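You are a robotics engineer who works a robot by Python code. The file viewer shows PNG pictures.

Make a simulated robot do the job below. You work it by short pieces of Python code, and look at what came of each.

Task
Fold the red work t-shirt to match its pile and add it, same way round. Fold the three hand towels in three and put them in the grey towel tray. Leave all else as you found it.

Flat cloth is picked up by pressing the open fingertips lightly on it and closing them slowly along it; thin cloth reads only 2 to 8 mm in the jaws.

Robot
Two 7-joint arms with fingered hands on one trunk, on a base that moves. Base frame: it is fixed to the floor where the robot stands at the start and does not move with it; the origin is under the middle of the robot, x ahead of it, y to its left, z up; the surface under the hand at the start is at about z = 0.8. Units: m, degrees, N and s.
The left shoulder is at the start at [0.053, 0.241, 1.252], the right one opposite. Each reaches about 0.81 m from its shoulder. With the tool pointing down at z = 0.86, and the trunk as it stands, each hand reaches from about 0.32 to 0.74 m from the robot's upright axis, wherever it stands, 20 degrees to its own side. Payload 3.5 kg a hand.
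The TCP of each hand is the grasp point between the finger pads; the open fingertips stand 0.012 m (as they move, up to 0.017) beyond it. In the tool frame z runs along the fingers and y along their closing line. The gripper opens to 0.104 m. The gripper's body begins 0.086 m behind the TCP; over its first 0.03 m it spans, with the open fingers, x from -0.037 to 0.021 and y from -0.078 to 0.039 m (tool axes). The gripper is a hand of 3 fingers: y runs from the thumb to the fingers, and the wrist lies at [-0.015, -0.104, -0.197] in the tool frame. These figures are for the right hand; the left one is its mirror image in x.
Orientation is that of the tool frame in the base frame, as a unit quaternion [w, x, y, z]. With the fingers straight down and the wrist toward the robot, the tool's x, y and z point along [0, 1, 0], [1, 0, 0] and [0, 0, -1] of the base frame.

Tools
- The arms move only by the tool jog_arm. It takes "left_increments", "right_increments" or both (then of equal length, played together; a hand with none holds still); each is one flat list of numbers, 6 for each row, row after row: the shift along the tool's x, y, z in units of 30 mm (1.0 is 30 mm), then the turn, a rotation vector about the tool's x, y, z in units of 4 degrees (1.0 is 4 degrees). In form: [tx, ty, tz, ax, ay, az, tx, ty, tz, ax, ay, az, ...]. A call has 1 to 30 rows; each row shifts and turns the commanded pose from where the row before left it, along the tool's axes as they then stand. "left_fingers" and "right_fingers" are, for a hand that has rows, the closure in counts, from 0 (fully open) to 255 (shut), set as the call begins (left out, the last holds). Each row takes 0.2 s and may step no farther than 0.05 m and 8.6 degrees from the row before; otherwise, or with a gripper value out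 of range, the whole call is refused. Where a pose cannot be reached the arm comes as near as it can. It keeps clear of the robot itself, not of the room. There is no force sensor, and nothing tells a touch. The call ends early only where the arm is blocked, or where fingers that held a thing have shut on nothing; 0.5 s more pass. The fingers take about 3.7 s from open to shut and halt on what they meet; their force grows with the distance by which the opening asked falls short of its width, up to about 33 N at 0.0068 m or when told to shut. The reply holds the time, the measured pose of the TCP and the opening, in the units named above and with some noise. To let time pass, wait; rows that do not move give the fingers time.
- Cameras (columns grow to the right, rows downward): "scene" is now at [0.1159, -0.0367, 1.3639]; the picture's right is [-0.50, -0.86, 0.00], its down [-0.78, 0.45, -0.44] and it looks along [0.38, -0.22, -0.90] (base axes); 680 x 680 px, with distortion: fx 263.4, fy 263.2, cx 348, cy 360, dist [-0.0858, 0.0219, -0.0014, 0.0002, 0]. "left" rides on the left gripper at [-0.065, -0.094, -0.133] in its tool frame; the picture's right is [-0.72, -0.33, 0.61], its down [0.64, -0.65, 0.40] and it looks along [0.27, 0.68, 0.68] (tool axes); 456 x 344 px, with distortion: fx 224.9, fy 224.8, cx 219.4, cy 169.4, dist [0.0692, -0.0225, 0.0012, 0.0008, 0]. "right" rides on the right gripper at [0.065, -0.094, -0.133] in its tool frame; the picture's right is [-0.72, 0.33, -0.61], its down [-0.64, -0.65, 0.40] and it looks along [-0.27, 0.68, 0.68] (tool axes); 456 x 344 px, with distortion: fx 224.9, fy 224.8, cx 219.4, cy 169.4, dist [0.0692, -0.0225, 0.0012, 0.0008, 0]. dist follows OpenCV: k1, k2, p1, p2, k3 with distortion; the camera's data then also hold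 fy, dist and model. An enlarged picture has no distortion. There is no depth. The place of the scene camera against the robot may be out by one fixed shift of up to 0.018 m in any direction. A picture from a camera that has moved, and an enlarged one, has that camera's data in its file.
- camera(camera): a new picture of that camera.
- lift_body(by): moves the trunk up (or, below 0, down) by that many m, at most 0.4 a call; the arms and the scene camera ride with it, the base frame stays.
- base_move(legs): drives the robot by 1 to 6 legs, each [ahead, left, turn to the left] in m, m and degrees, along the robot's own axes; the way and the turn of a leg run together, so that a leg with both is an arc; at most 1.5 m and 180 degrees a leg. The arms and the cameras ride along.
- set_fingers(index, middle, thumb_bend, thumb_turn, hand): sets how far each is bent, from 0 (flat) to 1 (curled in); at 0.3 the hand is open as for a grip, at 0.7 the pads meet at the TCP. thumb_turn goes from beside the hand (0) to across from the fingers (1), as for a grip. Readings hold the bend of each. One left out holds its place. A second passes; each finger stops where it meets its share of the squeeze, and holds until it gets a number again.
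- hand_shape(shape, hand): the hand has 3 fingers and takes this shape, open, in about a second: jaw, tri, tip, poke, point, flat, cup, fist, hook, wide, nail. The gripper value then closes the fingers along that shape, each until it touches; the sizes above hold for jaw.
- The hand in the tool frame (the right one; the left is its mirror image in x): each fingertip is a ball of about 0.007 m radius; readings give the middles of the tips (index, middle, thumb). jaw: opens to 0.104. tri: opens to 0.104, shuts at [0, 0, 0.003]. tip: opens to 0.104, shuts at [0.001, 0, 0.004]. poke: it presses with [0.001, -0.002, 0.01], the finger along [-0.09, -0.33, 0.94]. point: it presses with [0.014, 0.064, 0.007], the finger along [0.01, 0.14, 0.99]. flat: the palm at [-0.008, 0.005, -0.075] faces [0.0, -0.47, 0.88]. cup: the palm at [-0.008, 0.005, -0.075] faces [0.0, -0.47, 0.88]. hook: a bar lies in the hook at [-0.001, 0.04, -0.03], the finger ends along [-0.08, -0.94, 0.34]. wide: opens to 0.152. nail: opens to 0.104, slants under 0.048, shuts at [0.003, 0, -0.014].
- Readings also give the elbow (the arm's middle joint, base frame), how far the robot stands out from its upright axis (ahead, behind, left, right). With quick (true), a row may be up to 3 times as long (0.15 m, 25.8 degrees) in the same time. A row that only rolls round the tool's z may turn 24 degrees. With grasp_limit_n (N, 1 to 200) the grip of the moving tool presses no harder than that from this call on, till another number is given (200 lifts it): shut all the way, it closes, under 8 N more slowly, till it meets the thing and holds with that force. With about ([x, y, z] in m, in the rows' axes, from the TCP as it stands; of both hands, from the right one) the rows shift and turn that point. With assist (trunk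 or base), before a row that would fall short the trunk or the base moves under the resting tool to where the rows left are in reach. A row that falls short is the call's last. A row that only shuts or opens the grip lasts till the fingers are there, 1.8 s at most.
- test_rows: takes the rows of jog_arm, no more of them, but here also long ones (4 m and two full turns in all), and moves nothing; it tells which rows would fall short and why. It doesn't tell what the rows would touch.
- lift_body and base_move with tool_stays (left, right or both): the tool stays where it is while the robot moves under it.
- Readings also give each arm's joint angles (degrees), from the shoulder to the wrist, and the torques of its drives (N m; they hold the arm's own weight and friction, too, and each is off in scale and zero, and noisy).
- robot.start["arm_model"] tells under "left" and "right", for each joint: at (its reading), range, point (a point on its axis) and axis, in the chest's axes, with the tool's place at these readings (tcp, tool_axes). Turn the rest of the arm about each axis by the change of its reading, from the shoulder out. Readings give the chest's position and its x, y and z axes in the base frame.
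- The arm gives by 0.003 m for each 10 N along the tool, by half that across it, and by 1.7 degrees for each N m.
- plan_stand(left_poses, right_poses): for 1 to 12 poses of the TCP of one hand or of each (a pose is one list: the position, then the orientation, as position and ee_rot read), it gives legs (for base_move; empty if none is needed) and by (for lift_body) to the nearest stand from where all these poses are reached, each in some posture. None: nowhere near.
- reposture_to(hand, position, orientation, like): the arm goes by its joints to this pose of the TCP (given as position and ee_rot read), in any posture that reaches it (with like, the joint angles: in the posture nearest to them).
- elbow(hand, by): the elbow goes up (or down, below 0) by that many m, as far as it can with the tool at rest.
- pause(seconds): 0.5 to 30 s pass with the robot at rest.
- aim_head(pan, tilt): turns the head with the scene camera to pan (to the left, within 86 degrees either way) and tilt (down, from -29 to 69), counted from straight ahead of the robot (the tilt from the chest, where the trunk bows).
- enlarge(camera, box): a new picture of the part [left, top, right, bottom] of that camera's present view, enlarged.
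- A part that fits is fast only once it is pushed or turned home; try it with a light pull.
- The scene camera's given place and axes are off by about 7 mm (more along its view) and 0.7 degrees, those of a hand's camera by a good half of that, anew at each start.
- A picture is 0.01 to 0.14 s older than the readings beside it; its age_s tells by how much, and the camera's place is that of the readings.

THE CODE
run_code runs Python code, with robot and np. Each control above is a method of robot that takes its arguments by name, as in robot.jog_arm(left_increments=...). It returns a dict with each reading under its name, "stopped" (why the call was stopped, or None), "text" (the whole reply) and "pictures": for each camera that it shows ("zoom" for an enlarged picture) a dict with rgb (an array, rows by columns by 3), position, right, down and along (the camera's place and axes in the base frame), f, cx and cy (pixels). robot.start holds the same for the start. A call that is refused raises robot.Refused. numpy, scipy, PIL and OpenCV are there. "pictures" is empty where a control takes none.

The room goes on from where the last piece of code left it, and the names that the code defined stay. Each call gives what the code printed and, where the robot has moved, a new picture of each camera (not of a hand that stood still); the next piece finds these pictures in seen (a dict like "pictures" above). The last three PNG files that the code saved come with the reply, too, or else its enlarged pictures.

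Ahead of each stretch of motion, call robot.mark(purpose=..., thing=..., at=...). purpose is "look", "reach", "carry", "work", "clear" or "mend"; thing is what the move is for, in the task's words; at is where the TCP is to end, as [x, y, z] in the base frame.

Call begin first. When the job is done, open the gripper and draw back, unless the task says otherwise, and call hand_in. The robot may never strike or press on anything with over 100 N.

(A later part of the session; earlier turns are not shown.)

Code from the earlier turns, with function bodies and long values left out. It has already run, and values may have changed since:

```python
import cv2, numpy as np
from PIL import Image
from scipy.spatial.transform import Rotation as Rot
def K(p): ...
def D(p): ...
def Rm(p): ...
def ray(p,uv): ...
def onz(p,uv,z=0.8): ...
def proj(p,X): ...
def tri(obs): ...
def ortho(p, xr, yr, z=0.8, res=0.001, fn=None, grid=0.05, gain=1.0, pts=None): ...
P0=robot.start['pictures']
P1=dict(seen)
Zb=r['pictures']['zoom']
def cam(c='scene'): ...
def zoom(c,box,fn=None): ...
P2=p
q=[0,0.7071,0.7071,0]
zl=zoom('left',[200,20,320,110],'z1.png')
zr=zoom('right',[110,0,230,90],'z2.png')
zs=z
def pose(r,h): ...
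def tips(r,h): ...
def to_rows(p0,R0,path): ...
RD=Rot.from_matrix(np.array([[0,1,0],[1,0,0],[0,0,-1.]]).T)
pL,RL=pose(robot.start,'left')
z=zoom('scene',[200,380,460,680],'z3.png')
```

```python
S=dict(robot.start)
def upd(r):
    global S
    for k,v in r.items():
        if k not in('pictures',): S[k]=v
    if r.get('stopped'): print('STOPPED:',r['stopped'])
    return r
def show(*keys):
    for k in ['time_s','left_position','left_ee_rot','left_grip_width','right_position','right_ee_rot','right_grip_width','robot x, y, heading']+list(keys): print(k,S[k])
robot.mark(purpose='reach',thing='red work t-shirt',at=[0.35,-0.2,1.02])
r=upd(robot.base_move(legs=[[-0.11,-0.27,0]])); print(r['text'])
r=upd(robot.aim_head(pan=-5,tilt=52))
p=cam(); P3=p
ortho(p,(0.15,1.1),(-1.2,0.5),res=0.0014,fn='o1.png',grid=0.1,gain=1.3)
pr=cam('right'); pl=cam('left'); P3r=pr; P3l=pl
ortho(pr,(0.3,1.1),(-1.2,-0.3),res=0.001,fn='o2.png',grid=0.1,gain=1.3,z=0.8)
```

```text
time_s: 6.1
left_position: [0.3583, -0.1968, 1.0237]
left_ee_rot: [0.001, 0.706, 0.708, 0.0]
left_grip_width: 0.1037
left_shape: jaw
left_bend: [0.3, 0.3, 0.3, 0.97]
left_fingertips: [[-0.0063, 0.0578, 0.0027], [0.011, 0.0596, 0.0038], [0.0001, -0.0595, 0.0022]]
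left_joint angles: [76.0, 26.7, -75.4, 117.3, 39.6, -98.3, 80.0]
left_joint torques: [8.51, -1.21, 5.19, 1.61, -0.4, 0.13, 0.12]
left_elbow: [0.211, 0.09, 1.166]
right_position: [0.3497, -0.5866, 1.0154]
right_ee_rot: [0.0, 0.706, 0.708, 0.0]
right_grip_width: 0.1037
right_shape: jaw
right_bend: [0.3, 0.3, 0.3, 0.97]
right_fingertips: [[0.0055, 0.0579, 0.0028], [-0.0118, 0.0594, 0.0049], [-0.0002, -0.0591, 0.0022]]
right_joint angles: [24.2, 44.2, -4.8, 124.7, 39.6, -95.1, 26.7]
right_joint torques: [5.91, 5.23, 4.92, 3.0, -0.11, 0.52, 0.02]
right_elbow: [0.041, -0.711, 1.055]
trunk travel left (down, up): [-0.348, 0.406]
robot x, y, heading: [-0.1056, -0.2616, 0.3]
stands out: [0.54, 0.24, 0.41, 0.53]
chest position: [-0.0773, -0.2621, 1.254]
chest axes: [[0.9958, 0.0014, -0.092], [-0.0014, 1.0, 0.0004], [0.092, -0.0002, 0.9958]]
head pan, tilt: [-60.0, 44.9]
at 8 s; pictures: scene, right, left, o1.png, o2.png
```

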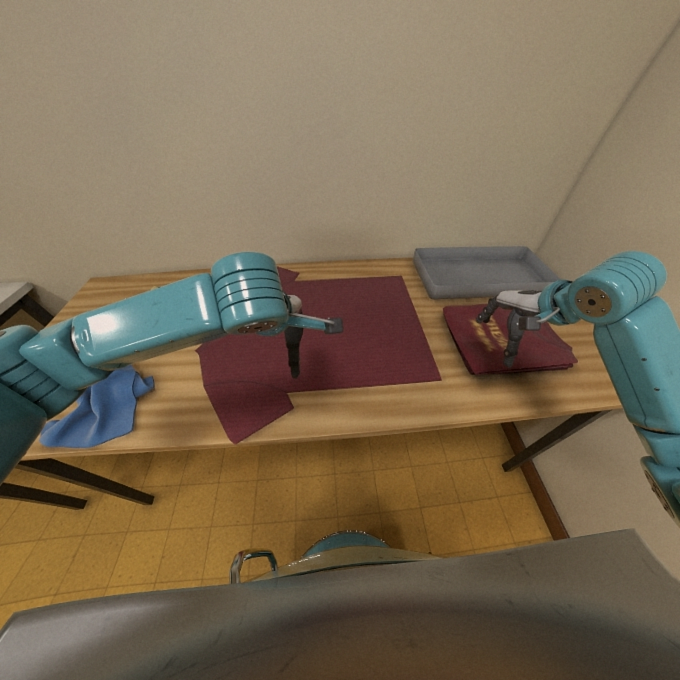

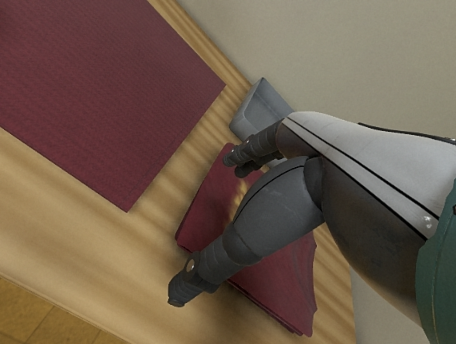

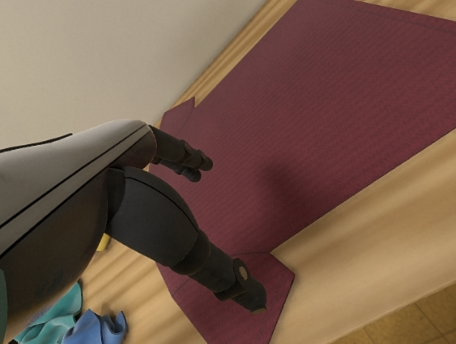

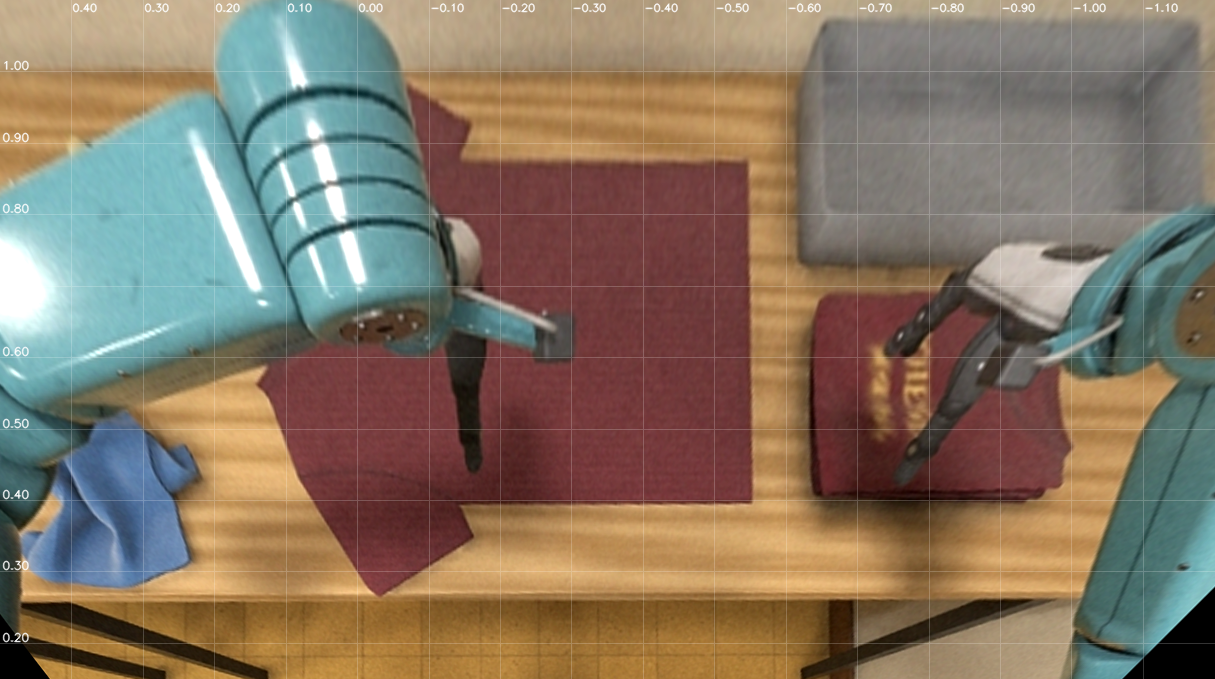

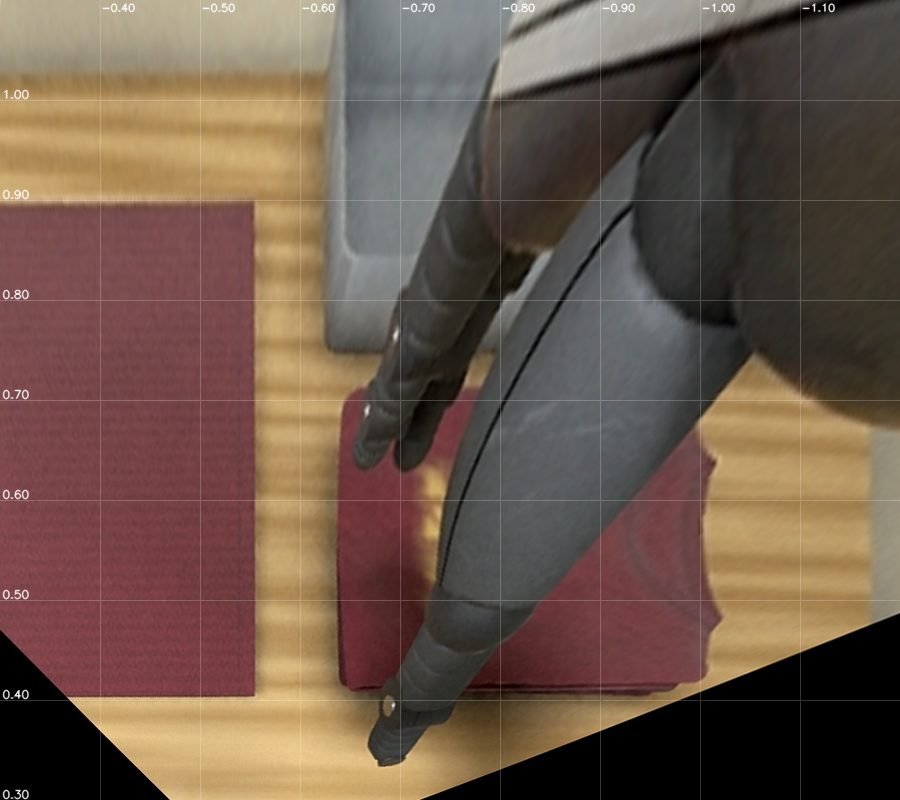

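```python
zp=zoom('scene',[430,235,600,405],'z1.png')
zq=zoom('right',[160,200,330,344],'z2.png')
zf=zoom('scene',[210,470,440,640],'z3.png')
```

```text
at 8 s; pictures: z1.png, z2.png, z3.png
```

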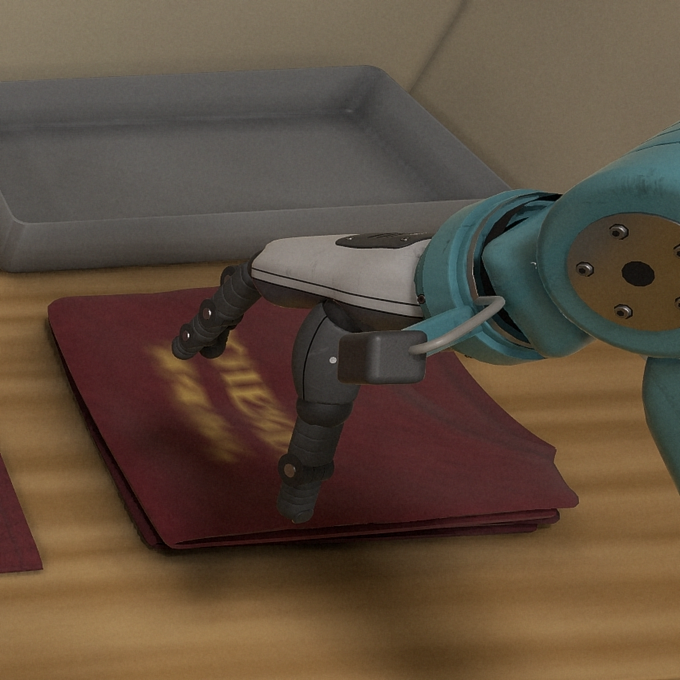

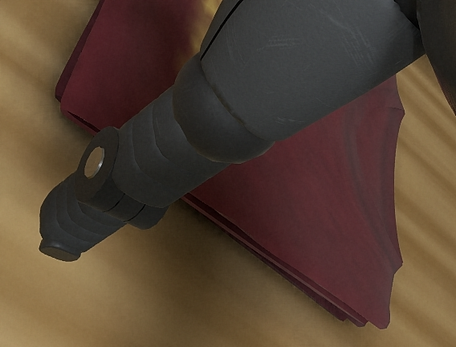

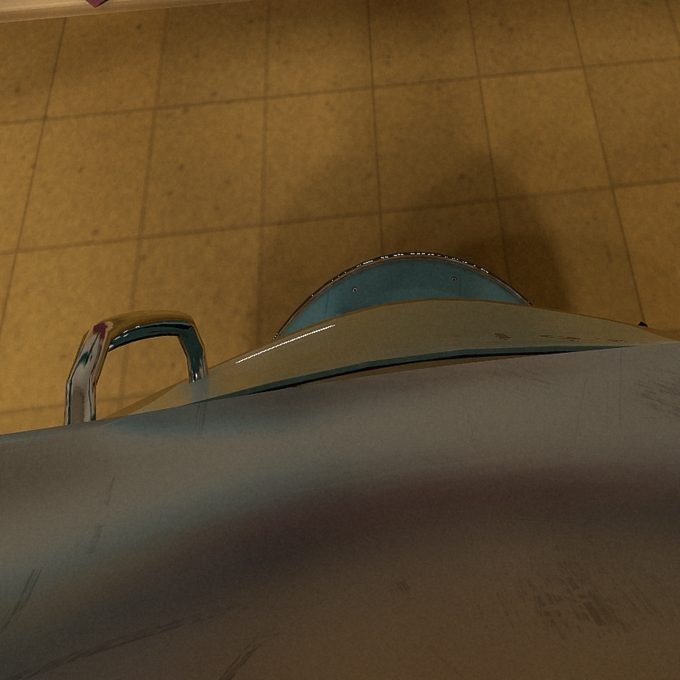

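```python
def shirtmask(rgb):
    a=cv2.GaussianBlur(rgb,(0,0),1.0).astype(float)+1
    return ((a[...,0]/a[...,1]>1.55)&(a[...,2]/a[...,1]>0.85))
za=zoom('scene',[190,255,450,455]); zb=zoom('right',[90,50,260,230]); zc=zoom('left',[170,220,330,344]); zd=zoom('left',[150,0,456,200])
def corners(z,eps=3):
    m=shirtmask(z['rgb']).astype(np.uint8)
    m=cv2.morphologyEx(m,cv2.MORPH_OPEN,np.ones((3,3)))
    cs,_=cv2.findContours(m,cv2.RETR_EXTERNAL,cv2.CHAIN_APPROX_NONE)
    im=z['rgb'].copy()
    for c in sorted(cs,key=cv2.contourArea)[::-1][:2]:
        if cv2.contourArea(c)<300: continue
        ap=cv2.approxPolyDP(c,eps,True).reshape(-1,2)
        for q in ap:
            cv2.circle(im,tuple(int(v) for v in q),3,(0,255,0),1)
        print([(tuple(int(v) for v in q),tuple(np.round(onz(z,q)[0,:2],3).tolist())) for q in ap])
    return im
ims=[corners(z) for z in (za,zb,zc,zd)]
Image.fromarray(ims[0]).save('z1.png'); Image.fromarray(np.hstack(ims[1:])).save('z2.png')
```

```text
[((21, 327), (0.562, 0.137)), ((31, 342), (0.539, 0.12)), ((43, 423), (0.428, 0.079)), ((105, 552), (0.284, -0.011)), ((122, 569), (0.266, -0.029)), ((276, 475), (0.347, -0.161)), ((260, 440), (0.388, -0.144)), ((263, 434), (0.395, -0.146)), ((653, 402), (0.398, -0.551)), ((551, 139), (0.868, -0.544)), ((280, 152), (0.871, -0.145)), ((278, 148), (0.881, -0.142)), ((289, 134), (0.915, -0.157)), ((287, 129), (0.928, -0.154)), ((236, 115), (0.972, -0.074)), ((249, 172), (0.828, -0.104)), ((262, 185), (0.797, -0.124)), ((282, 186), (0.792, -0.151)), ((298, 200), (0.76, -0.174)), ((299, 216), (0.727, -0.176)), ((291, 230), (0.701, -0.166)), ((298, 228), (0.704, -0.175)), ((303, 236), (0.688, -0.182)), ((358, 248), (0.659, -0.251)), ((367, 243), (0.667, -0.263)), ((397, 244), (0.662, -0.301)), ((403, 254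), (0.643, -0.307)), ((404, 279), (0.6, -0.305)), ((396, 285), (0.591, -0.295)), ((361, 287), (0.591, -0.253)), ((351, 277), (0.609, -0.241)), ((302, 273), (0.621, -0.182)), ((292, 320), (0.546, -0.171)), ((295, 382), (0.457, -0.177)), ((287, 399), (0.436, -0.169)), ((276, 399), (0.437, -0.158)), ((271, 390), (0.449, -0.152)), ((253, 282), (0.611, -0.123)), ((222, 293), (0.596, -0.087)), ((202, 293), (0.598, -0.063)), ((179, 285), (0.614, -0.034)), ((112, 286), (0.619, 0.046)), ((40, 310), (0.587, 0.122))]
[((661, 220), (0.678, -0.65)), ((660, 229), (0.661, -0.643)), ((679, 276), (0.576, -0.639)), ((679, 215), (0.685, -0.677))]
[((0, 0), (0.562, -0.298)), ((0, 219), (0.404, -0.44)), ((134, 310), (0.406, -0.554)), ((320, 65), (0.886, -0.548)), ((316, 64), (0.879, -0.543)), ((296, 84), (0.801, -0.539)), ((313, 58), (0.886, -0.534)), ((258, 0), (0.887, -0.421))]
[((338, 180), (0.709, -0.66)), ((328, 178), (0.698, -0.646)), ((312, 198), (0.648, -0.64)), ((232, 346), (0.431, -0.64)), ((318, 346), (0.487, -0.722)), ((316, 335), (0.496, -0.715)), ((321, 325), (0.51, -0.716)), ((327, 327), (0.513, -0.724)), ((328, 306), (0.535, -0.715)), ((334, 299), (0.548, -0.719)), ((336, 283), (0.568, -0.714)), ((346, 274), (0.589, -0.722)), ((351, 247), (0.63, -0.715)), ((341, 236), (0.632, -0.697)), ((345, 222), (0.657, -0.694)), ((327, 225), (0.63, -0.673)), ((317, 214), (0.632, -0.655)), ((319, 203), (0.65, -0.651)), ((335, 189), (0.691, -0.662))]
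[((73, 0), (0.557, -0.015)), ((82, 24), (0.534, -0.016)), ((104, 45), (0.507, -0.029)), ((116, 65), (0.487, -0.033)), ((179, 112), (0.432, -0.066)), ((193, 110), (0.428, -0.076)), ((206, 117), (0.42, -0.082)), ((219, 133), (0.407, -0.086)), ((230, 158), (0.392, -0.086)), ((263, 183), (0.371, -0.099)), ((275, 204), (0.359, -0.1)), ((273, 240), (0.345, -0.091)), ((277, 251), (0.34, -0.09)), ((257, 263), (0.34, -0.077)), ((234, 266), (0.344, -0.063)), ((225, 255), (0.351, -0.06)), ((175, 225), (0.378, -0.036)), ((155, 232), (0.381, -0.022)), ((143, 229), (0.386, -0.014)), ((121, 203), (0.406, -0.004)), ((52, 160), (0.458, 0.042)), ((27, 157), (0.472, 0.064)), ((1, 141), (0.497, 0.086)), ((0, 203), (0.456, 0.098)), ((12, 212), (0.445, 0.088)), ((10, 221), (0.44, 0.091)), ((110, 346), (0.343, 0.032)), ((277, 346), (0.305, -0.069)), ((355, 158), (0.357, -0.152)), ((352, 151), (0.36, -0.153)), ((285, 95), (0.404, -0.134)), ((416, 0), (0.405, -0.225))]
[((455, 49), (0.529, -0.555)), ((236, 0), (0.904, -0.554)), ((73, 170), (0.897, -0.148)), ((67, 172), (0.909, -0.134)), ((65, 156), (0.962, -0.147)), ((29, 176), (1.023, -0.045)), ((28, 183), (1.002, -0.037)), ((23, 181), (1.028, -0.025)), ((17, 203), (0.974, 0.009)), ((76, 235), (0.734, -0.095)), ((95, 252), (0.667, -0.113)), ((95, 264), (0.646, -0.104)), ((88, 269), (0.648, -0.09)), ((77, 268), (0.668, -0.072)), ((77, 281), (0.645, -0.063)), ((70, 287), (0.645, -0.047)), ((17, 260), (0.807, 0.047)), ((0, 260), (0.853, 0.092)), ((0, 269), (0.828, 0.096)), ((37, 295), (0.686, 0.021)), ((59, 322), (0.603, -0.007)), ((70, 346), (0.552, -0.014)), ((250, 346), (0.405, -0.221)), ((455, 204), (0.405, -0.428))]
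at 8 s; pictures: z1.png, z2.png
```

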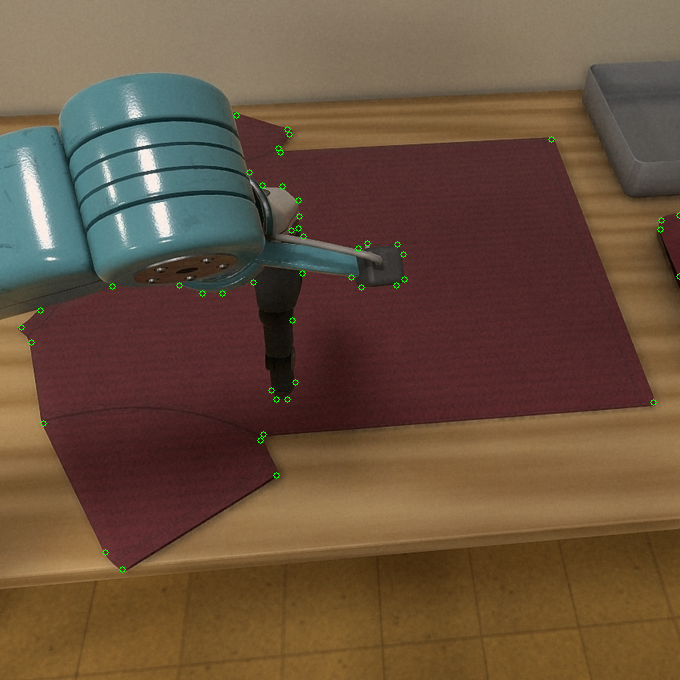

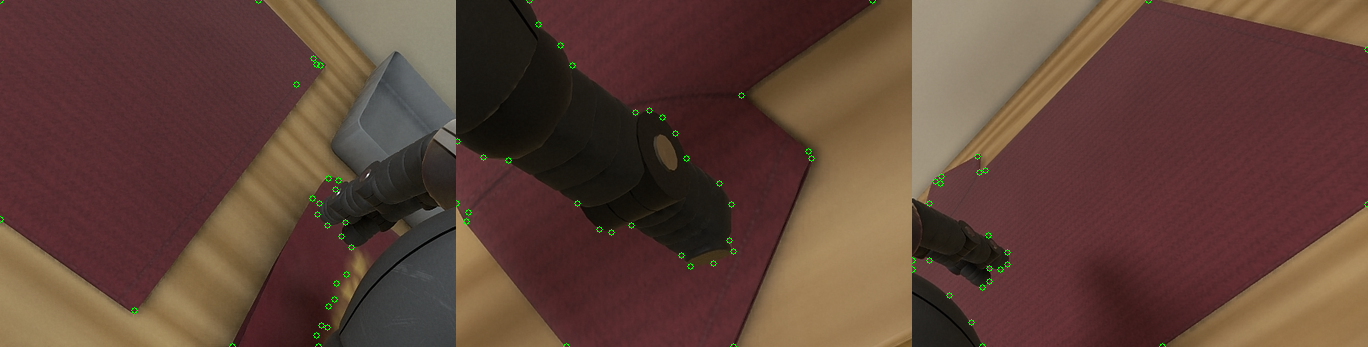

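```python
from scipy.optimize import least_squares
OBS=[('far_under','left',zl,(284.5,79.5)),('far_under','right',zr,(280,209)),('far_under','scene',zs,(495,139)),('far_under','scene',za,(289,130)),('far_under','scene',P0['scene'],(254.5,225)),('far_under','left',zd,(66,155)),
('far_pit','left',zl,(297,126)),('far_pit','right',zr,(227,212)),('far_pit','scene',zs,(503,189)),('far_pit','scene',za,(278,151.5)),('far_pit','left',zd,(68,173)),
('far_tip','left',zl,(101,184)),('far_tip','right',zr,(191,33)),('far_tip','scene',zs,(204,229)),
('neck','left',P0['left'],(243,229.5)),('neck','scene',P0['scene'],(194,349)),('neck','scene',P1['scene'],(398.5,354.5)),('neck','scene',za,(20,327)),('neck','scene',Zb,(602,390)),
('n_under','scene',za,(277,475)),('n_under','left',zc,(357,156)),('n_under','scene',P0['scene'],(341.5,362)),('n_under','scene',P1['scene'],(490,485)),('n_under','scene',P2,(263,492)),
('n_pit','scene',za,(260,436)),('n_pit','left',zc,(285,95)),('n_pit','scene',P0['scene'],(326,351.5)),('n_pit','scene',P2,(242.5,490)),
('n_hem','scene',za,(654,403)),('n_hem','right',zb,(134,311.5)),('n_hem','scene',P0['scene'],(453.5,287)),('n_hem','scene',P2,(336.5,371)),
('f_hem','scene',za,(552,138)),('f_hem','right',zb,(324,67)),('f_hem','scene',P0['scene'],(363,198)),
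]
names=sorted(set(o[0] for o in OBS)); cams=['scene','left','right']
def corr(p,par,shift=np.zeros(3)):
    q=dict(p); R_=Rm(p); R2=Rot.from_rotvec(par[:3]).as_matrix().T@R_
    q['right'],q['down'],q['along']=R2; q['position']=np.array(p['position'])+par[3:6]@R_+shift
    return q
def fit(OBS,zprior=(0.8,0.02)):
    names=sorted(set(o[0] for o in OBS))
    x0=np.r_[np.zeros(21),zprior[0],np.concatenate([onz(*[ (o[2],o[3]) for o in OBS if o[0]==n][0])[0,:2] for n in names])]
    def res(x):
        out=[]
        for n,c,p,uv in OBS:
            i=cams.index(c); q=corr(p,x[6*i:6*i+6],x[18:21] if c=='scene' else np.zeros(3))
            j=names.index(n); X=np.r_[x[22+2*j:24+2*j],x[21]]
            out+=list((proj(q,X)[0]-uv)/(0.7 if p['f']<300 else 1.5))
        for i,s_ in enumerate([1,0.6,0.6]):
            out+=list(x[6*i:6*i+3]/(np.radians(0.5)*s_))+list(x[6*i+3:6*i+6]/(np.array([.004,.004,.007])*s_))
        out+=list(x[18:21]/0.008)+[(x[21]-zprior[0])/zprior[1]]
        return np.array(out)
    sol=least_squares(res,x0,loss='soft_l1'); x=sol.x
    cov=np.linalg.inv(sol.jac.T@sol.jac)
    print('z',x[21],np.sqrt(cov[21,21])); print(np.round(res(x),1))
    for i,c in enumerate(cams): print(c,np.degrees(x[6*i:6*i+3]),x[6*i+3:6*i+6])
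    print('shift',x[18:21])
    for j,n in enumerate(names): print(n,x[22+2*j:24+2*j])
    return x
CAL=fit(OBS)
def C(p,c):
    i=cams.index(c); return corr(p,CAL[6*i:6*i+6],CAL[18:21] if c=='scene' else np.zeros(3))
print('pile',tri([(C(zp,'scene'),(579,504)),(C(zq,'right'),(387,329))]),tri([(C(zp,'scene'),(556,449)),(C(zq,'right'),(403,263))]),tri([(C(zp,'scene'),(168,547)),(C(zq,'right'),(61,108))]))
```

```text
z 0.8045266352066132 0.0037787110915578526
[-0.   0.6  0.6  1.1 -1.   0.6  1.8  0.1 -0.3  0.3  1.  -0.4  0.9 -0.5 -1.3 -0.7  0.  -0.4 -0.3 -1.  -0.7 -0.5 -1.1  0.7  0.1 -0.1  0.5 -0.2  0.1 -1.7 -0.3
  1.3 -0.3 -0.  -1.   0.3  0.6  0.2  0.5 -0.8  0.  -0.2  0.8  0.3 -0.7 -0.1  0.1  0.8  0.2 -0.   0.1  0.5  0.1 -0.  -0.9 -0.9 -0.3  0.  -0.1 -0.1 -0.2 -0.8
  1.7 -0.1  0.1  0.3  0.3 -0.4 -0.   0.   1.2  0.8  0.4  0.1 -0.   0.2  0.   0.4  0.1  1.  -0.5  0.3  0.4 -0.2  0.2 -0.3 -0.4 -0.5 -0.3  1.1  0.8  0.2]
scene [0.6178 0.3891 0.2088] [ 0.0006 -0.0001  0.0013]
left [0.0087 0.1295 0.0266] [ 0.0024 -0.0012  0.0011]
right [ 0.1325 -0.0624  0.0524] [-0.0008 -0.0009 -0.0023]
shift [-0.0026  0.0089  0.0067]
f_hem [ 0.8876 -0.5515]
far_pit [ 0.8956 -0.1397]
far_tip [ 1.0285 -0.0273]
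far_under [ 0.9451 -0.1594]
n_hem [ 0.4034 -0.5515]
n_pit [ 0.401  -0.1393]
n_under [ 0.3561 -0.1585]
neck [0.5738 0.1454]
pile (array([ 0.4076, -0.9646,  0.8268]), [np.float64(0.0011149435579189918), np.float64(0.0011149435579191759)]) (array([ 0.4739, -1.0042,  0.811 ]), [np.float64(0.0014434246826499546), np.float64(0.001443424682649909)]) (array([ 0.3998, -0.6398,  0.8235]), [np.float64(0.0008415393281447197), np.float64(0.0008415393281446671)])
at 8 s; pictures: none, as the robot has not moved
```

```python
from scipy.interpolate import CubicSpline, PchipInterpolator
from scipy.spatial.transform import Slerp
CMD={}
def sync(*hs):
    for h in (hs or ('left','right')): CMD[h]=pose(S,h)
sync()
def RZ(deg,tiltx=0,tilty=0):
    # tool down, yawed by deg about base z (0: fingers away from robot); then lean about own x / y
    return Rot.from_euler('z',deg,degrees=True)*RD*Rot.from_euler('xy',[tiltx,tilty],degrees=True)
def ease(n):
    t=np.arange(1,n+1)/n; return 0.5*(1-np.cos(np.pi*t))*0.6+0.4*t
def spl(h,wps,n=None,u=None,speed=0.03,uu=None):
    # wps: list of (pos,R or None); from the commanded pose; returns list of poses
    p0,R0=CMD[h]; Ps=[p0];Rs=[R0]
    for w in wps:
        if isinstance(w,tuple): Ps.append(np.array(w[0],float)); Rs.append(w[1] if w[1] is not None else Rs[-1])
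        else: Ps.append(np.array(w,float)); Rs.append(Rs[-1])
    Ps=np.array(Ps)
    d=[max(np.linalg.norm(Ps[i+1]-Ps[i]),np.degrees((Rs[i].inv()*Rs[i+1]).magnitude())*0.0055,1e-4) for i in range(len(Ps)-1)]
    L=sum(d)
    if u is None: u=np.r_[0,np.cumsum(d)]/L
    if n is None: n=max(2,int(np.ceil(L/speed)))
    t=np.clip(ease(n) if uu is None else uu,0,1); u=np.array(u,float); u[-1]=1
    P=PchipInterpolator(u,Ps)(t); Rr=Slerp(u,Rot.concatenate(Rs))(t)
    return [(P[i],Rr[i]) for i in range(len(t))]
def plen(h,wps,speed): return len(spl(h,wps,speed=speed))
LOG=[]
def play(pl=None,pr=None,lf=None,rf=None,test=False,**kw):
    n=len(pl if pl is not None else pr); r=None
    if test:
        for a in range(0,1):
            args={}
            idx=np.unique(np.round(np.linspace(0,n-1,min(n,30))).astype(int))
            if pl is not None: args['left_increments']=to_rows(*CMD['left'],[pl[i] for i in idx])
            if pr is not None: args['right_increments']=to_rows(*CMD['right'],[pr[i] for i in idx])
            r=robot.test_rows(**args); print('TEST:',' | '.join(l for l in r['text'].split('\n') if 'fingertips at' not in l))
        return 'fall short' not in r['text']
    for a in range(0,n,30):
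        args=dict(kw)
        for h,pp,f in (('left',pl,lf),('right',pr,rf)):
            if pp is not None:
                args[h+'_increments']=to_rows(*CMD[h],pp[a:a+30])
                if f is not None: args[h+'_fingers']=int(round(f))
        r=upd(robot.jog_arm(**args)); LOG.append(dict(S))
        for h,pp in (('left',pl),('right',pr)):
            if pp is not None: CMD[h]=pp[a:a+30][-1]
        extra=[l for l in r['text'].split('\n') if not any(l.startswith(k) for k in ('time_s','left_','right_','trunk travel','robot x','stands out','chest ','head pan'))]
        if extra: print(extra)
        if r.get('stopped'):
            sync(); break
    return r
def go(L=None,R=None,lf=None,rf=None,speed=0.03,n=None,u=None,test=False,check=True,**kw):
    if n is None: n=max(plen(h,w,speed) for h,w in (('left',L),('right',R)) if w is not None)
    pl=spl('left',L,n,u) if L is not None else None
    pr=spl('right',R,n,u) if R is not None else None
    if test: return play(pl,pr,test=True)
    if check and not play(pl,pr,test=True): raise RuntimeError('out of reach')
    return play(pl,pr,lf,rf,**kw)
def st(*hs):
    for h in (hs or ('left','right')):
        p_,R_=pose(S,h)
        print(h,'pos',p_,'err mm',np.round((p_-CMD[h][0])*1000,1),'rot err',np.round(np.degrees((CMD[h][1].inv()*R_).as_rotvec()),1),'w',S[h+'_grip_width'],'bend',S[h+'_bend'])
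        print('   tips',np.round(tips(S,h),4).tolist()); print('   q',S[h+'_joint angles'],'tau',S[h+'_joint torques'])
robot.mark(purpose='reach',thing='red work t-shirt, near sleeve and near hem corner',at=[0.318,-0.04,0.835])
r=go(L=[([0.325,-0.07,0.90],RD),([0.318,-0.04,0.835],RD)],R=[([0.43,-0.54,0.90],RD),([0.444,-0.528,0.835],RD)],lf=130,rf=130,speed=0.025)
st()
```

```text
TEST: every row is in reach
["left joints allow a turn about the tool's z of: [50.0, -110.0]", "right joints allow a turn about the tool's z of: [110.0, -90.0]"]
left pos [ 0.3183 -0.0401  0.8354] err mm [ 0.3 -0.1  0.4] rot err [-0.2  0.  -0.2] w 0.0493 bend [0.5, 0.5, 0.5, 1.0]
   tips [[0.351, -0.0455, 0.8312], [0.3501, -0.0291, 0.8313], [0.2855, -0.0404, 0.8337]]
   q [52.7, 54.9, -85.7, 117.7, 15.4, -64.2, 80.7] tau [6.45, 2.36, 4.49, 2.8, -0.27, 0.14, 0.15]
right pos [ 0.4441 -0.5286  0.8349] err mm [ 0.1 -0.6 -0.1] rot err [ 0.   0.  -0.2] w 0.0506 bend [0.5, 0.5, 0.51, 1.0]
   tips [[0.4778, -0.5225, 0.8314], [0.4757, -0.5395, 0.8306], [0.4114, -0.5294, 0.8324]]
   q [28.0, 26.5, -23.4, 88.4, 19.2, -65.1, 22.2] tau [7.37, 2.65, 3.55, 4.41, -0.13, 0.59, 0.02]
at 10 s; pictures: scene, right, left
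```

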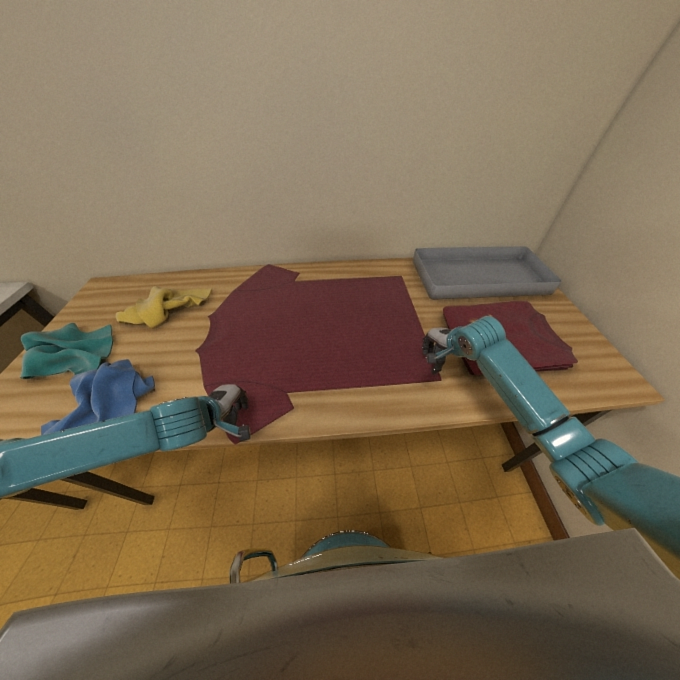

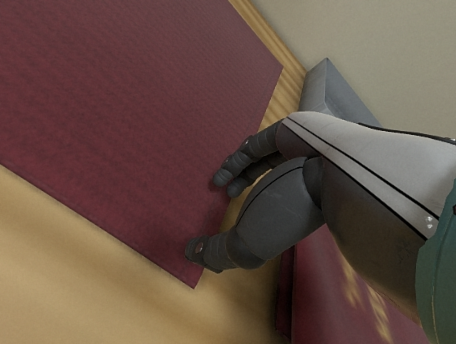

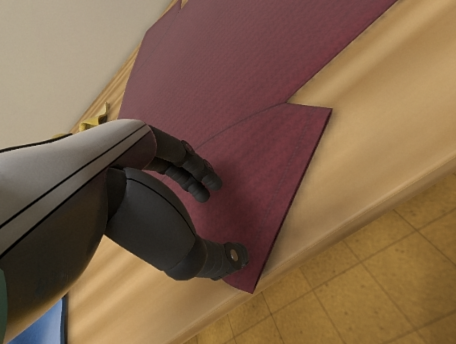

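```python
P4=dict(seen)
zt=zoom('scene',[0,255,225,480],'z1.png')
z5=zoom('right',[140,200,290,313]); z6=zoom('left',[180,80,456,310])
corners(z5); corners(z6)
Image.fromarray(np.hstack([z5['rgb'],z6['rgb']])).save('z2.png')
ortho(C(P4['scene'],'scene'),(0.2,1.1),(-1.2,0.8),res=0.0014,fn='o1.png',grid=0.1,gain=1.3,z=0.804)
```

```text
[((0, 0), (0.437, -0.481)), ((0, 165), (0.404, -0.504)), ((164, 270), (0.405, -0.554)), ((193, 209), (0.422, -0.555)), ((148, 190), (0.419, -0.541)), ((135, 178), (0.42, -0.536)), ((135, 158), (0.424, -0.534)), ((142, 134), (0.431, -0.532)), ((163, 118), (0.438, -0.536)), ((183, 117), (0.442, -0.541)), ((194, 110), (0.446, -0.544)), ((216, 116), (0.449, -0.551)), ((233, 108), (0.454, -0.555)), ((270, 9), (0.494, -0.555)), ((264, 9), (0.492, -0.553)), ((264, 3), (0.494, -0.552)), ((271, 0), (0.497, -0.554))]
[((455, 150), (0.5, -0.653)), ((433, 163), (0.488, -0.642)), ((432, 181), (0.482, -0.643)), ((427, 186), (0.478, -0.641)), ((429, 207), (0.472, -0.644)), ((422, 226), (0.464, -0.642)), ((426, 233), (0.463, -0.644)), ((424, 239), (0.46, -0.644)), ((421, 237), (0.46, -0.642)), ((425, 249), (0.457, -0.645)), ((418, 251), (0.455, -0.642)), ((424, 256), (0.455, -0.645)), ((420, 261), (0.452, -0.643)), ((421, 275), (0.449, -0.645)), ((432, 283), (0.449, -0.65)), ((428, 287), (0.447, -0.649)), ((437, 288), (0.448, -0.653)), ((433, 279), (0.45, -0.651)), ((439, 270), (0.454, -0.653)), ((443, 272), (0.455, -0.655)), ((443, 264), (0.457, -0.654)), ((455, 264), (0.46, -0.66)), ((455, 259), (0.462, -0.66)), ((450, 258), (0.461, -0.658)), ((455, 251), (0.464, -0.66)), ((451, 255), (0.462, -0.658)), ((445, 252), (0.461, -0.655)), ((450, 241), (0.466, -0.656)), ((455, 241), (0.468, -0.659))]
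[((65, 0), (0.601, -0.064)), ((58, 15), (0.589, -0.048)), ((52, 15), (0.6, -0.042)), ((52, 19), (0.593, -0.04)), ((58, 20), (0.58, -0.046)), ((50, 25), (0.586, -0.035)), ((56, 32), (0.565, -0.037)), ((49, 37), (0.569, -0.027)), ((49, 43), (0.559, -0.025)), ((42, 41), (0.574, -0.018)), ((32, 48), (0.58, -0.003)), ((30, 55), (0.572, 0.003)), ((26, 53), (0.583, 0.007)), ((24, 57), (0.579, 0.011)), ((28, 59), (0.569, 0.007)), ((19, 71), (0.565, 0.023)), ((47, 89), (0.498, -0.003)), ((54, 89), (0.49, -0.01)), ((65, 105), (0.46, -0.015)), ((71, 104), (0.455, -0.02)), ((107, 145), (0.39, -0.034)), ((113, 159), (0.376, -0.034)), ((106, 168), (0.374, -0.026)), ((97, 169), (0.378, -0.019)), ((81, 157), (0.398, -0.011)), ((93, 178), (0.374, -0.014)), ((87, 186), (0.372, -0.007)), ((79, 188), (0.376, -0.0)), ((31, 149), (0.448, 0.033)), ((4, 142), (0.486, 0.063)), ((22, 150), (0.456, 0.043)), ((49, 182), (0.401, 0.024)), ((79, 240), (0.341, 0.013)), ((110, 249), (0.322, -0.007)), ((139, 247), (0.312, -0.025)), ((149, 254), (0.305, -0.029)), ((154, 268), (0.297, -0.028)), ((152, 279), (0.293, -0.024)), ((115, 303), (0.294, 0.002)), ((136, 315), (0.282, -0.007)), ((157, 320), (0.275, -0.018)), ((270, 67), (0.352, -0.143)), ((276, 45), (0.361, -0.154)), ((209, 34), (0.404, -0.135)), ((242, 0), (0.407, -0.164))]
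at 10 s; pictures: z1.png, z2.png, o1.png
```

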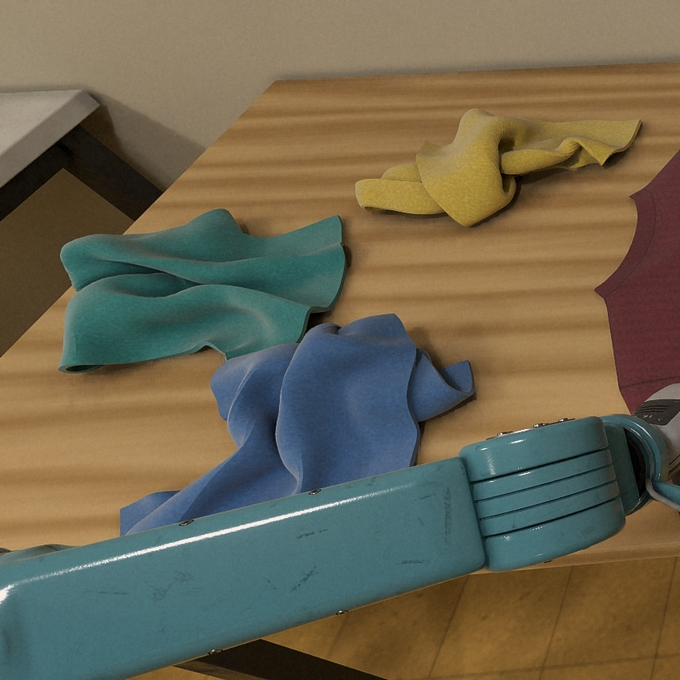

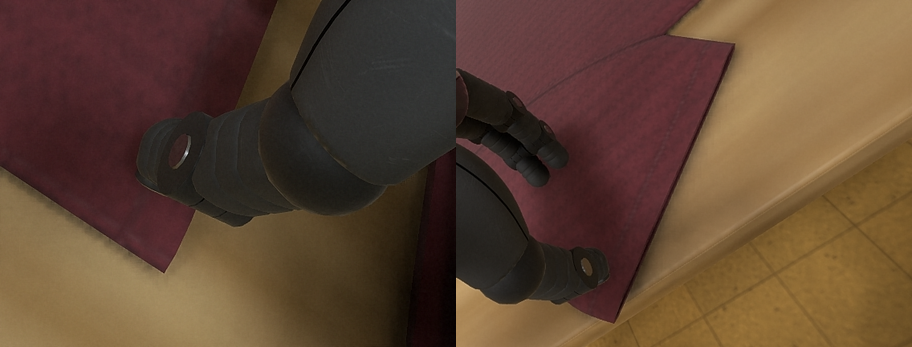

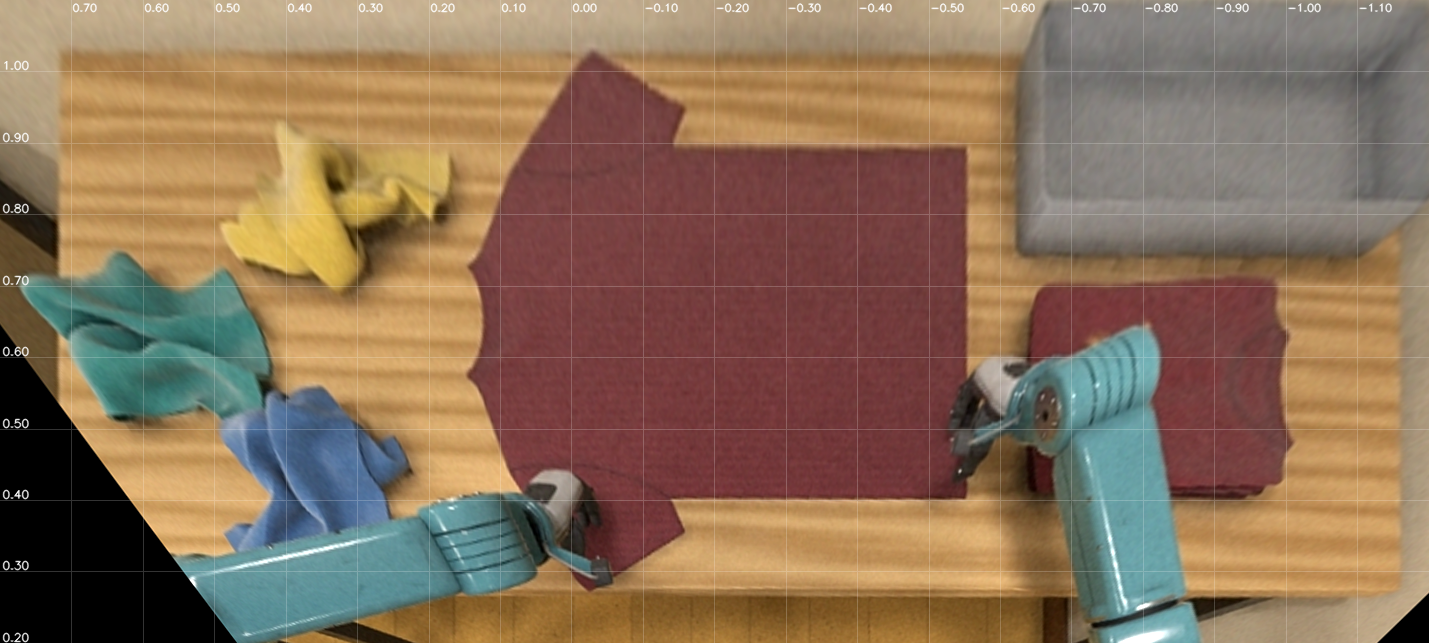

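```python
OBS+=[('n_hem','right',z5,(165,272)),('n_under','left',z6,(278.5,43)),('n_pit','left',z6,(210,34.5)),('f_hem','right',P4['right'],(283.5,65.5))]
CAL=fit(OBS)
def tipz(h): return tips(S,h)[:,2]-0.007
robot.mark(purpose='reach',thing='red work t-shirt, near sleeve and near hem corner',at=[0.318,-0.04,0.815])
r=go(L=[[0.319,-0.04,0.8165]],R=[[0.444,-0.528,0.8165]],n=4,check=False)
st(); print(tipz('left'),tipz('right'))
z5=zoom('right',[140,140,290,313]); z6=zoom('left',[150,130,300,310])
Image.fromarray(np.hstack([z5['rgb'],z6['rgb']])).save('z2.png')
```

```text
z 0.8036415231439312 0.0028619973091033196
[-0.1  0.7  0.8  0.8 -0.8  0.5  1.9  0.2 -0.1  0.3  1.2 -0.2  0.8 -0.4 -1.2 -0.9  0.1 -0.5 -0.2 -1.  -0.5 -0.4 -0.9  0.8  0.1 -0.1  0.5 -0.3  0.2 -1.6 -0.4
  1.2 -0.3 -0.  -1.1  0.3  0.7  0.2  0.5 -0.8 -0.5 -0.5  0.8  0.2 -0.7 -0.2  0.   0.9  0.1  0.3  0.2  1.1  0.1  0.1 -0.8 -0.6 -0.2  0.  -0.3 -0.  -0.2 -0.8
  1.6 -0.1 -0.1  0.3  0.5 -1.1 -0.3 -0.   0.1 -0.   1.   0.4 -0.6 -1.5 -0.3  1.   1.2  0.9  0.4  0.  -0.   0.2 -0.6  0.2  0.6  0.8 -0.7 -0.   0.5 -1.   0.7
 -0.5 -0.3 -0.2 -0.4  1.4  0.8  0.2]
scene [0.612  0.4351 0.2169] [ 0.0002 -0.0001  0.0017]
left [-0.1879  0.0484  0.1868] [ 0.0019 -0.0016 -0.0002]
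right [ 0.1527 -0.3141  0.2162] [-0.0013 -0.0008 -0.001 ]
shift [-0.0032  0.0111  0.0063]
f_hem [ 0.8875 -0.5492]
far_pit [ 0.895  -0.1382]
far_tip [ 1.0279 -0.0258]
far_under [ 0.9444 -0.1578]
n_hem [ 0.4029 -0.5496]
n_pit [ 0.4002 -0.1371]
n_under [ 0.3557 -0.1563]
neck [0.5735 0.1476]
["left joints allow a turn about the tool's z of: [50.0, -110.0]", "right joints allow a turn about the tool's z of: [110.0, -80.0]"]
left pos [ 0.3193 -0.0401  0.8166] err mm [ 0.3 -0.1  0.1] rot err [-0.1 -0.1 -0.2] w 0.0493 bend [0.5, 0.5, 0.5, 1.0]
   tips [[0.352, -0.0455, 0.8124], [0.3511, -0.0291, 0.8124], [0.2865, -0.0404, 0.815]]
   q [50.7, 53.5, -86.0, 114.6, 13.2, -62.1, 81.4] tau [5.83, 2.5, 4.51, 2.82, -0.36, 0.17, 0.14]
right pos [ 0.4446 -0.5281  0.8165] err mm [ 0.6 -0.1  0. ] rot err [ 0.   0.  -0.2] w 0.0506 bend [0.5, 0.5, 0.51, 1.0]
   tips [[0.4783, -0.522, 0.813], [0.4762, -0.539, 0.8122], [0.4119, -0.5289, 0.814]]
   q [27.4, 25.6, -23.8, 85.4, 18.4, -61.8, 21.9] tau [7.76, 2.71, 3.3, 4.65, -0.03, 0.55, -0.02]
[0.8054 0.8054 0.808 ] [0.806  0.8052 0.807 ]
at 12 s; pictures: scene, right, left, z2.png
```

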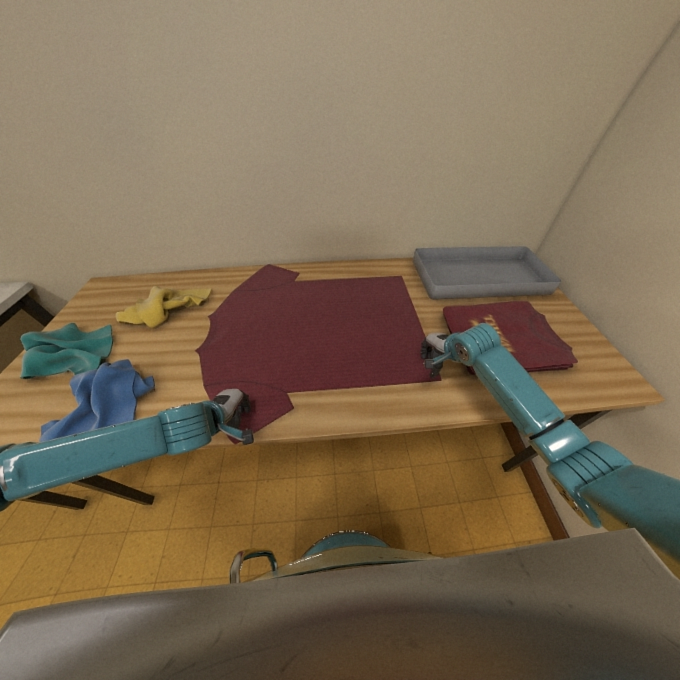

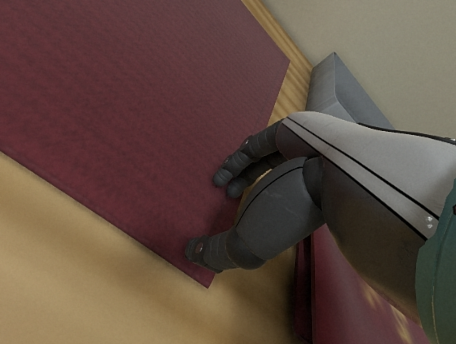

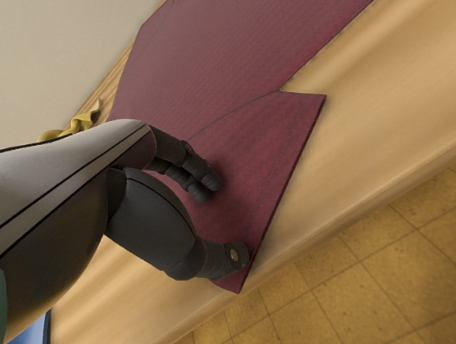

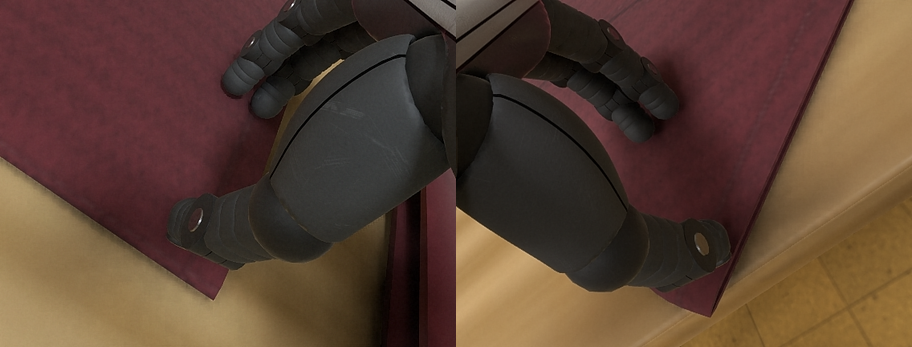

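```python
RG=RZ(0,-1.5)
r=go(L=[([0.319,-0.04,0.8125],RG)],R=[([0.444,-0.528,0.8125],RG)],n=2,check=False)
st(); print(tipz('left'),tipz('right'))
z5=zoom('right',[140,140,290,313]); z6=zoom('left',[150,130,300,310])
Image.fromarray(np.hstack([z5['rgb'],z6['rgb']])).save('z2.png')
```

```text
["left joints allow a turn about the tool's z of: [50.0, -110.0]", "right joints allow a turn about the tool's z of: [110.0, -90.0]"]
left pos [ 0.3191 -0.04    0.8138] err mm [0.1 0.  1.3] rot err [ 0.2 -0.2 -0.2] w 0.0511 bend [0.5, 0.51, 0.5, 1.0]
   tips [[0.3519, -0.0454, 0.8103], [0.3509, -0.0286, 0.8121], [0.286, -0.0407, 0.8098]]
   q [49.6, 53.5, -85.9, 114.4, 10.6, -61.6, 82.6] tau [5.63, 2.59, 3.82, 2.75, 0.02, 0.08, 0.02]
right pos [ 0.4442 -0.528   0.8135] err mm [0.2 0.  1. ] rot err [ 0.2 -0.2 -0.2] w 0.0508 bend [0.5, 0.5, 0.51, 1.0]
   tips [[0.478, -0.5219, 0.8107], [0.4759, -0.5389, 0.8099], [0.41, -0.5278, 0.8098]]
   q [26.4, 25.5, -23.7, 85.7, 17.3, -60.1, 22.3] tau [6.67, 2.68, 2.91, 4.18, -0.1, 0.33, 0.01]
[0.8033 0.8051 0.8028] [0.8037 0.8029 0.8028]
at 13 s; pictures: scene, right, z2.png
```

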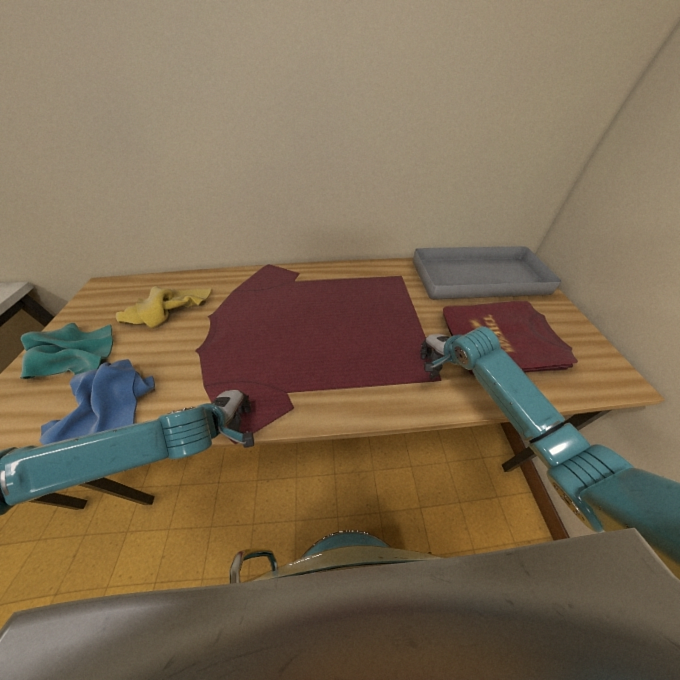

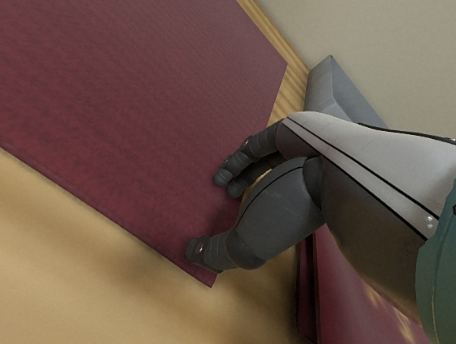

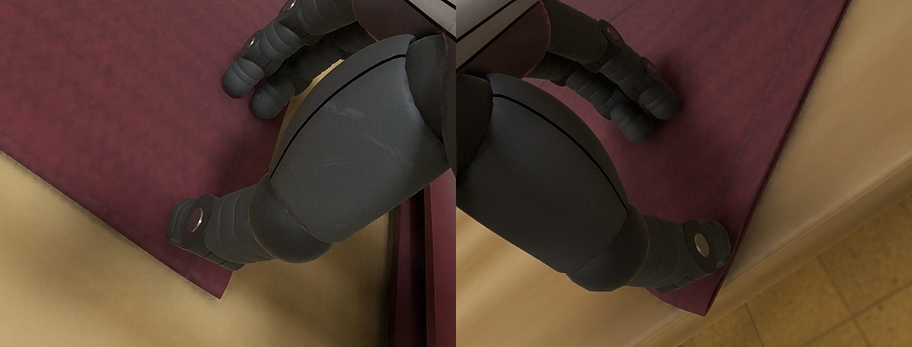

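```python
robot.mark(purpose='work',thing='red work t-shirt, pinch near side',at=[0.319,-0.04,0.812])
r=go(L=[([0.319,-0.04,0.8118],RG)],R=[([0.444,-0.528,0.8118],RG)],n=10,lf=255,rf=255,check=False)
st(); print(tipz('left'),tipz('right'))
z5=zoom('right',[140,140,290,313]); z6=zoom('left',[150,130,300,310])
Image.fromarray(np.hstack([z5['rgb'],z6['rgb']])).save('z2.png')
```

```text
["left joints allow a turn about the tool's z of: [50.0, -110.0]", "right joints allow a turn about the tool's z of: [110.0, -90.0]"]
left pos [ 0.3192 -0.0402  0.8139] err mm [ 0.2 -0.2  2.1] rot err [ 0.1 -0.2 -0.2] w 0.0 bend [0.69, 0.71, 0.7, 1.0]
   tips [[0.3231, -0.0478, 0.8098], [0.3209, -0.0284, 0.8095], [0.3129, -0.0387, 0.8098]]
   q [49.6, 53.5, -85.9, 114.4, 10.5, -61.5, 82.6] tau [5.11, 2.57, 3.42, 2.03, -0.04, -0.02, 0.07]
right pos [ 0.4444 -0.5275  0.814 ] err mm [0.4 0.5 2.2] rot err [ 0.1 -0.1 -0.2] w 0.0 bend [0.7, 0.71, 0.69, 1.0]
   tips [[0.4469, -0.5203, 0.8097], [0.4464, -0.5394, 0.8103], [0.4334, -0.5276, 0.8102]]
   q [26.4, 25.5, -23.7, 85.7, 17.3, -60.0, 22.3] tau [5.37, 3.5, 2.65, 3.08, -0.22, -0.1, -0.15]
[0.8028 0.8025 0.8028] [0.8027 0.8033 0.8032]
at 17 s; pictures: scene, right, left, z2.png
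```

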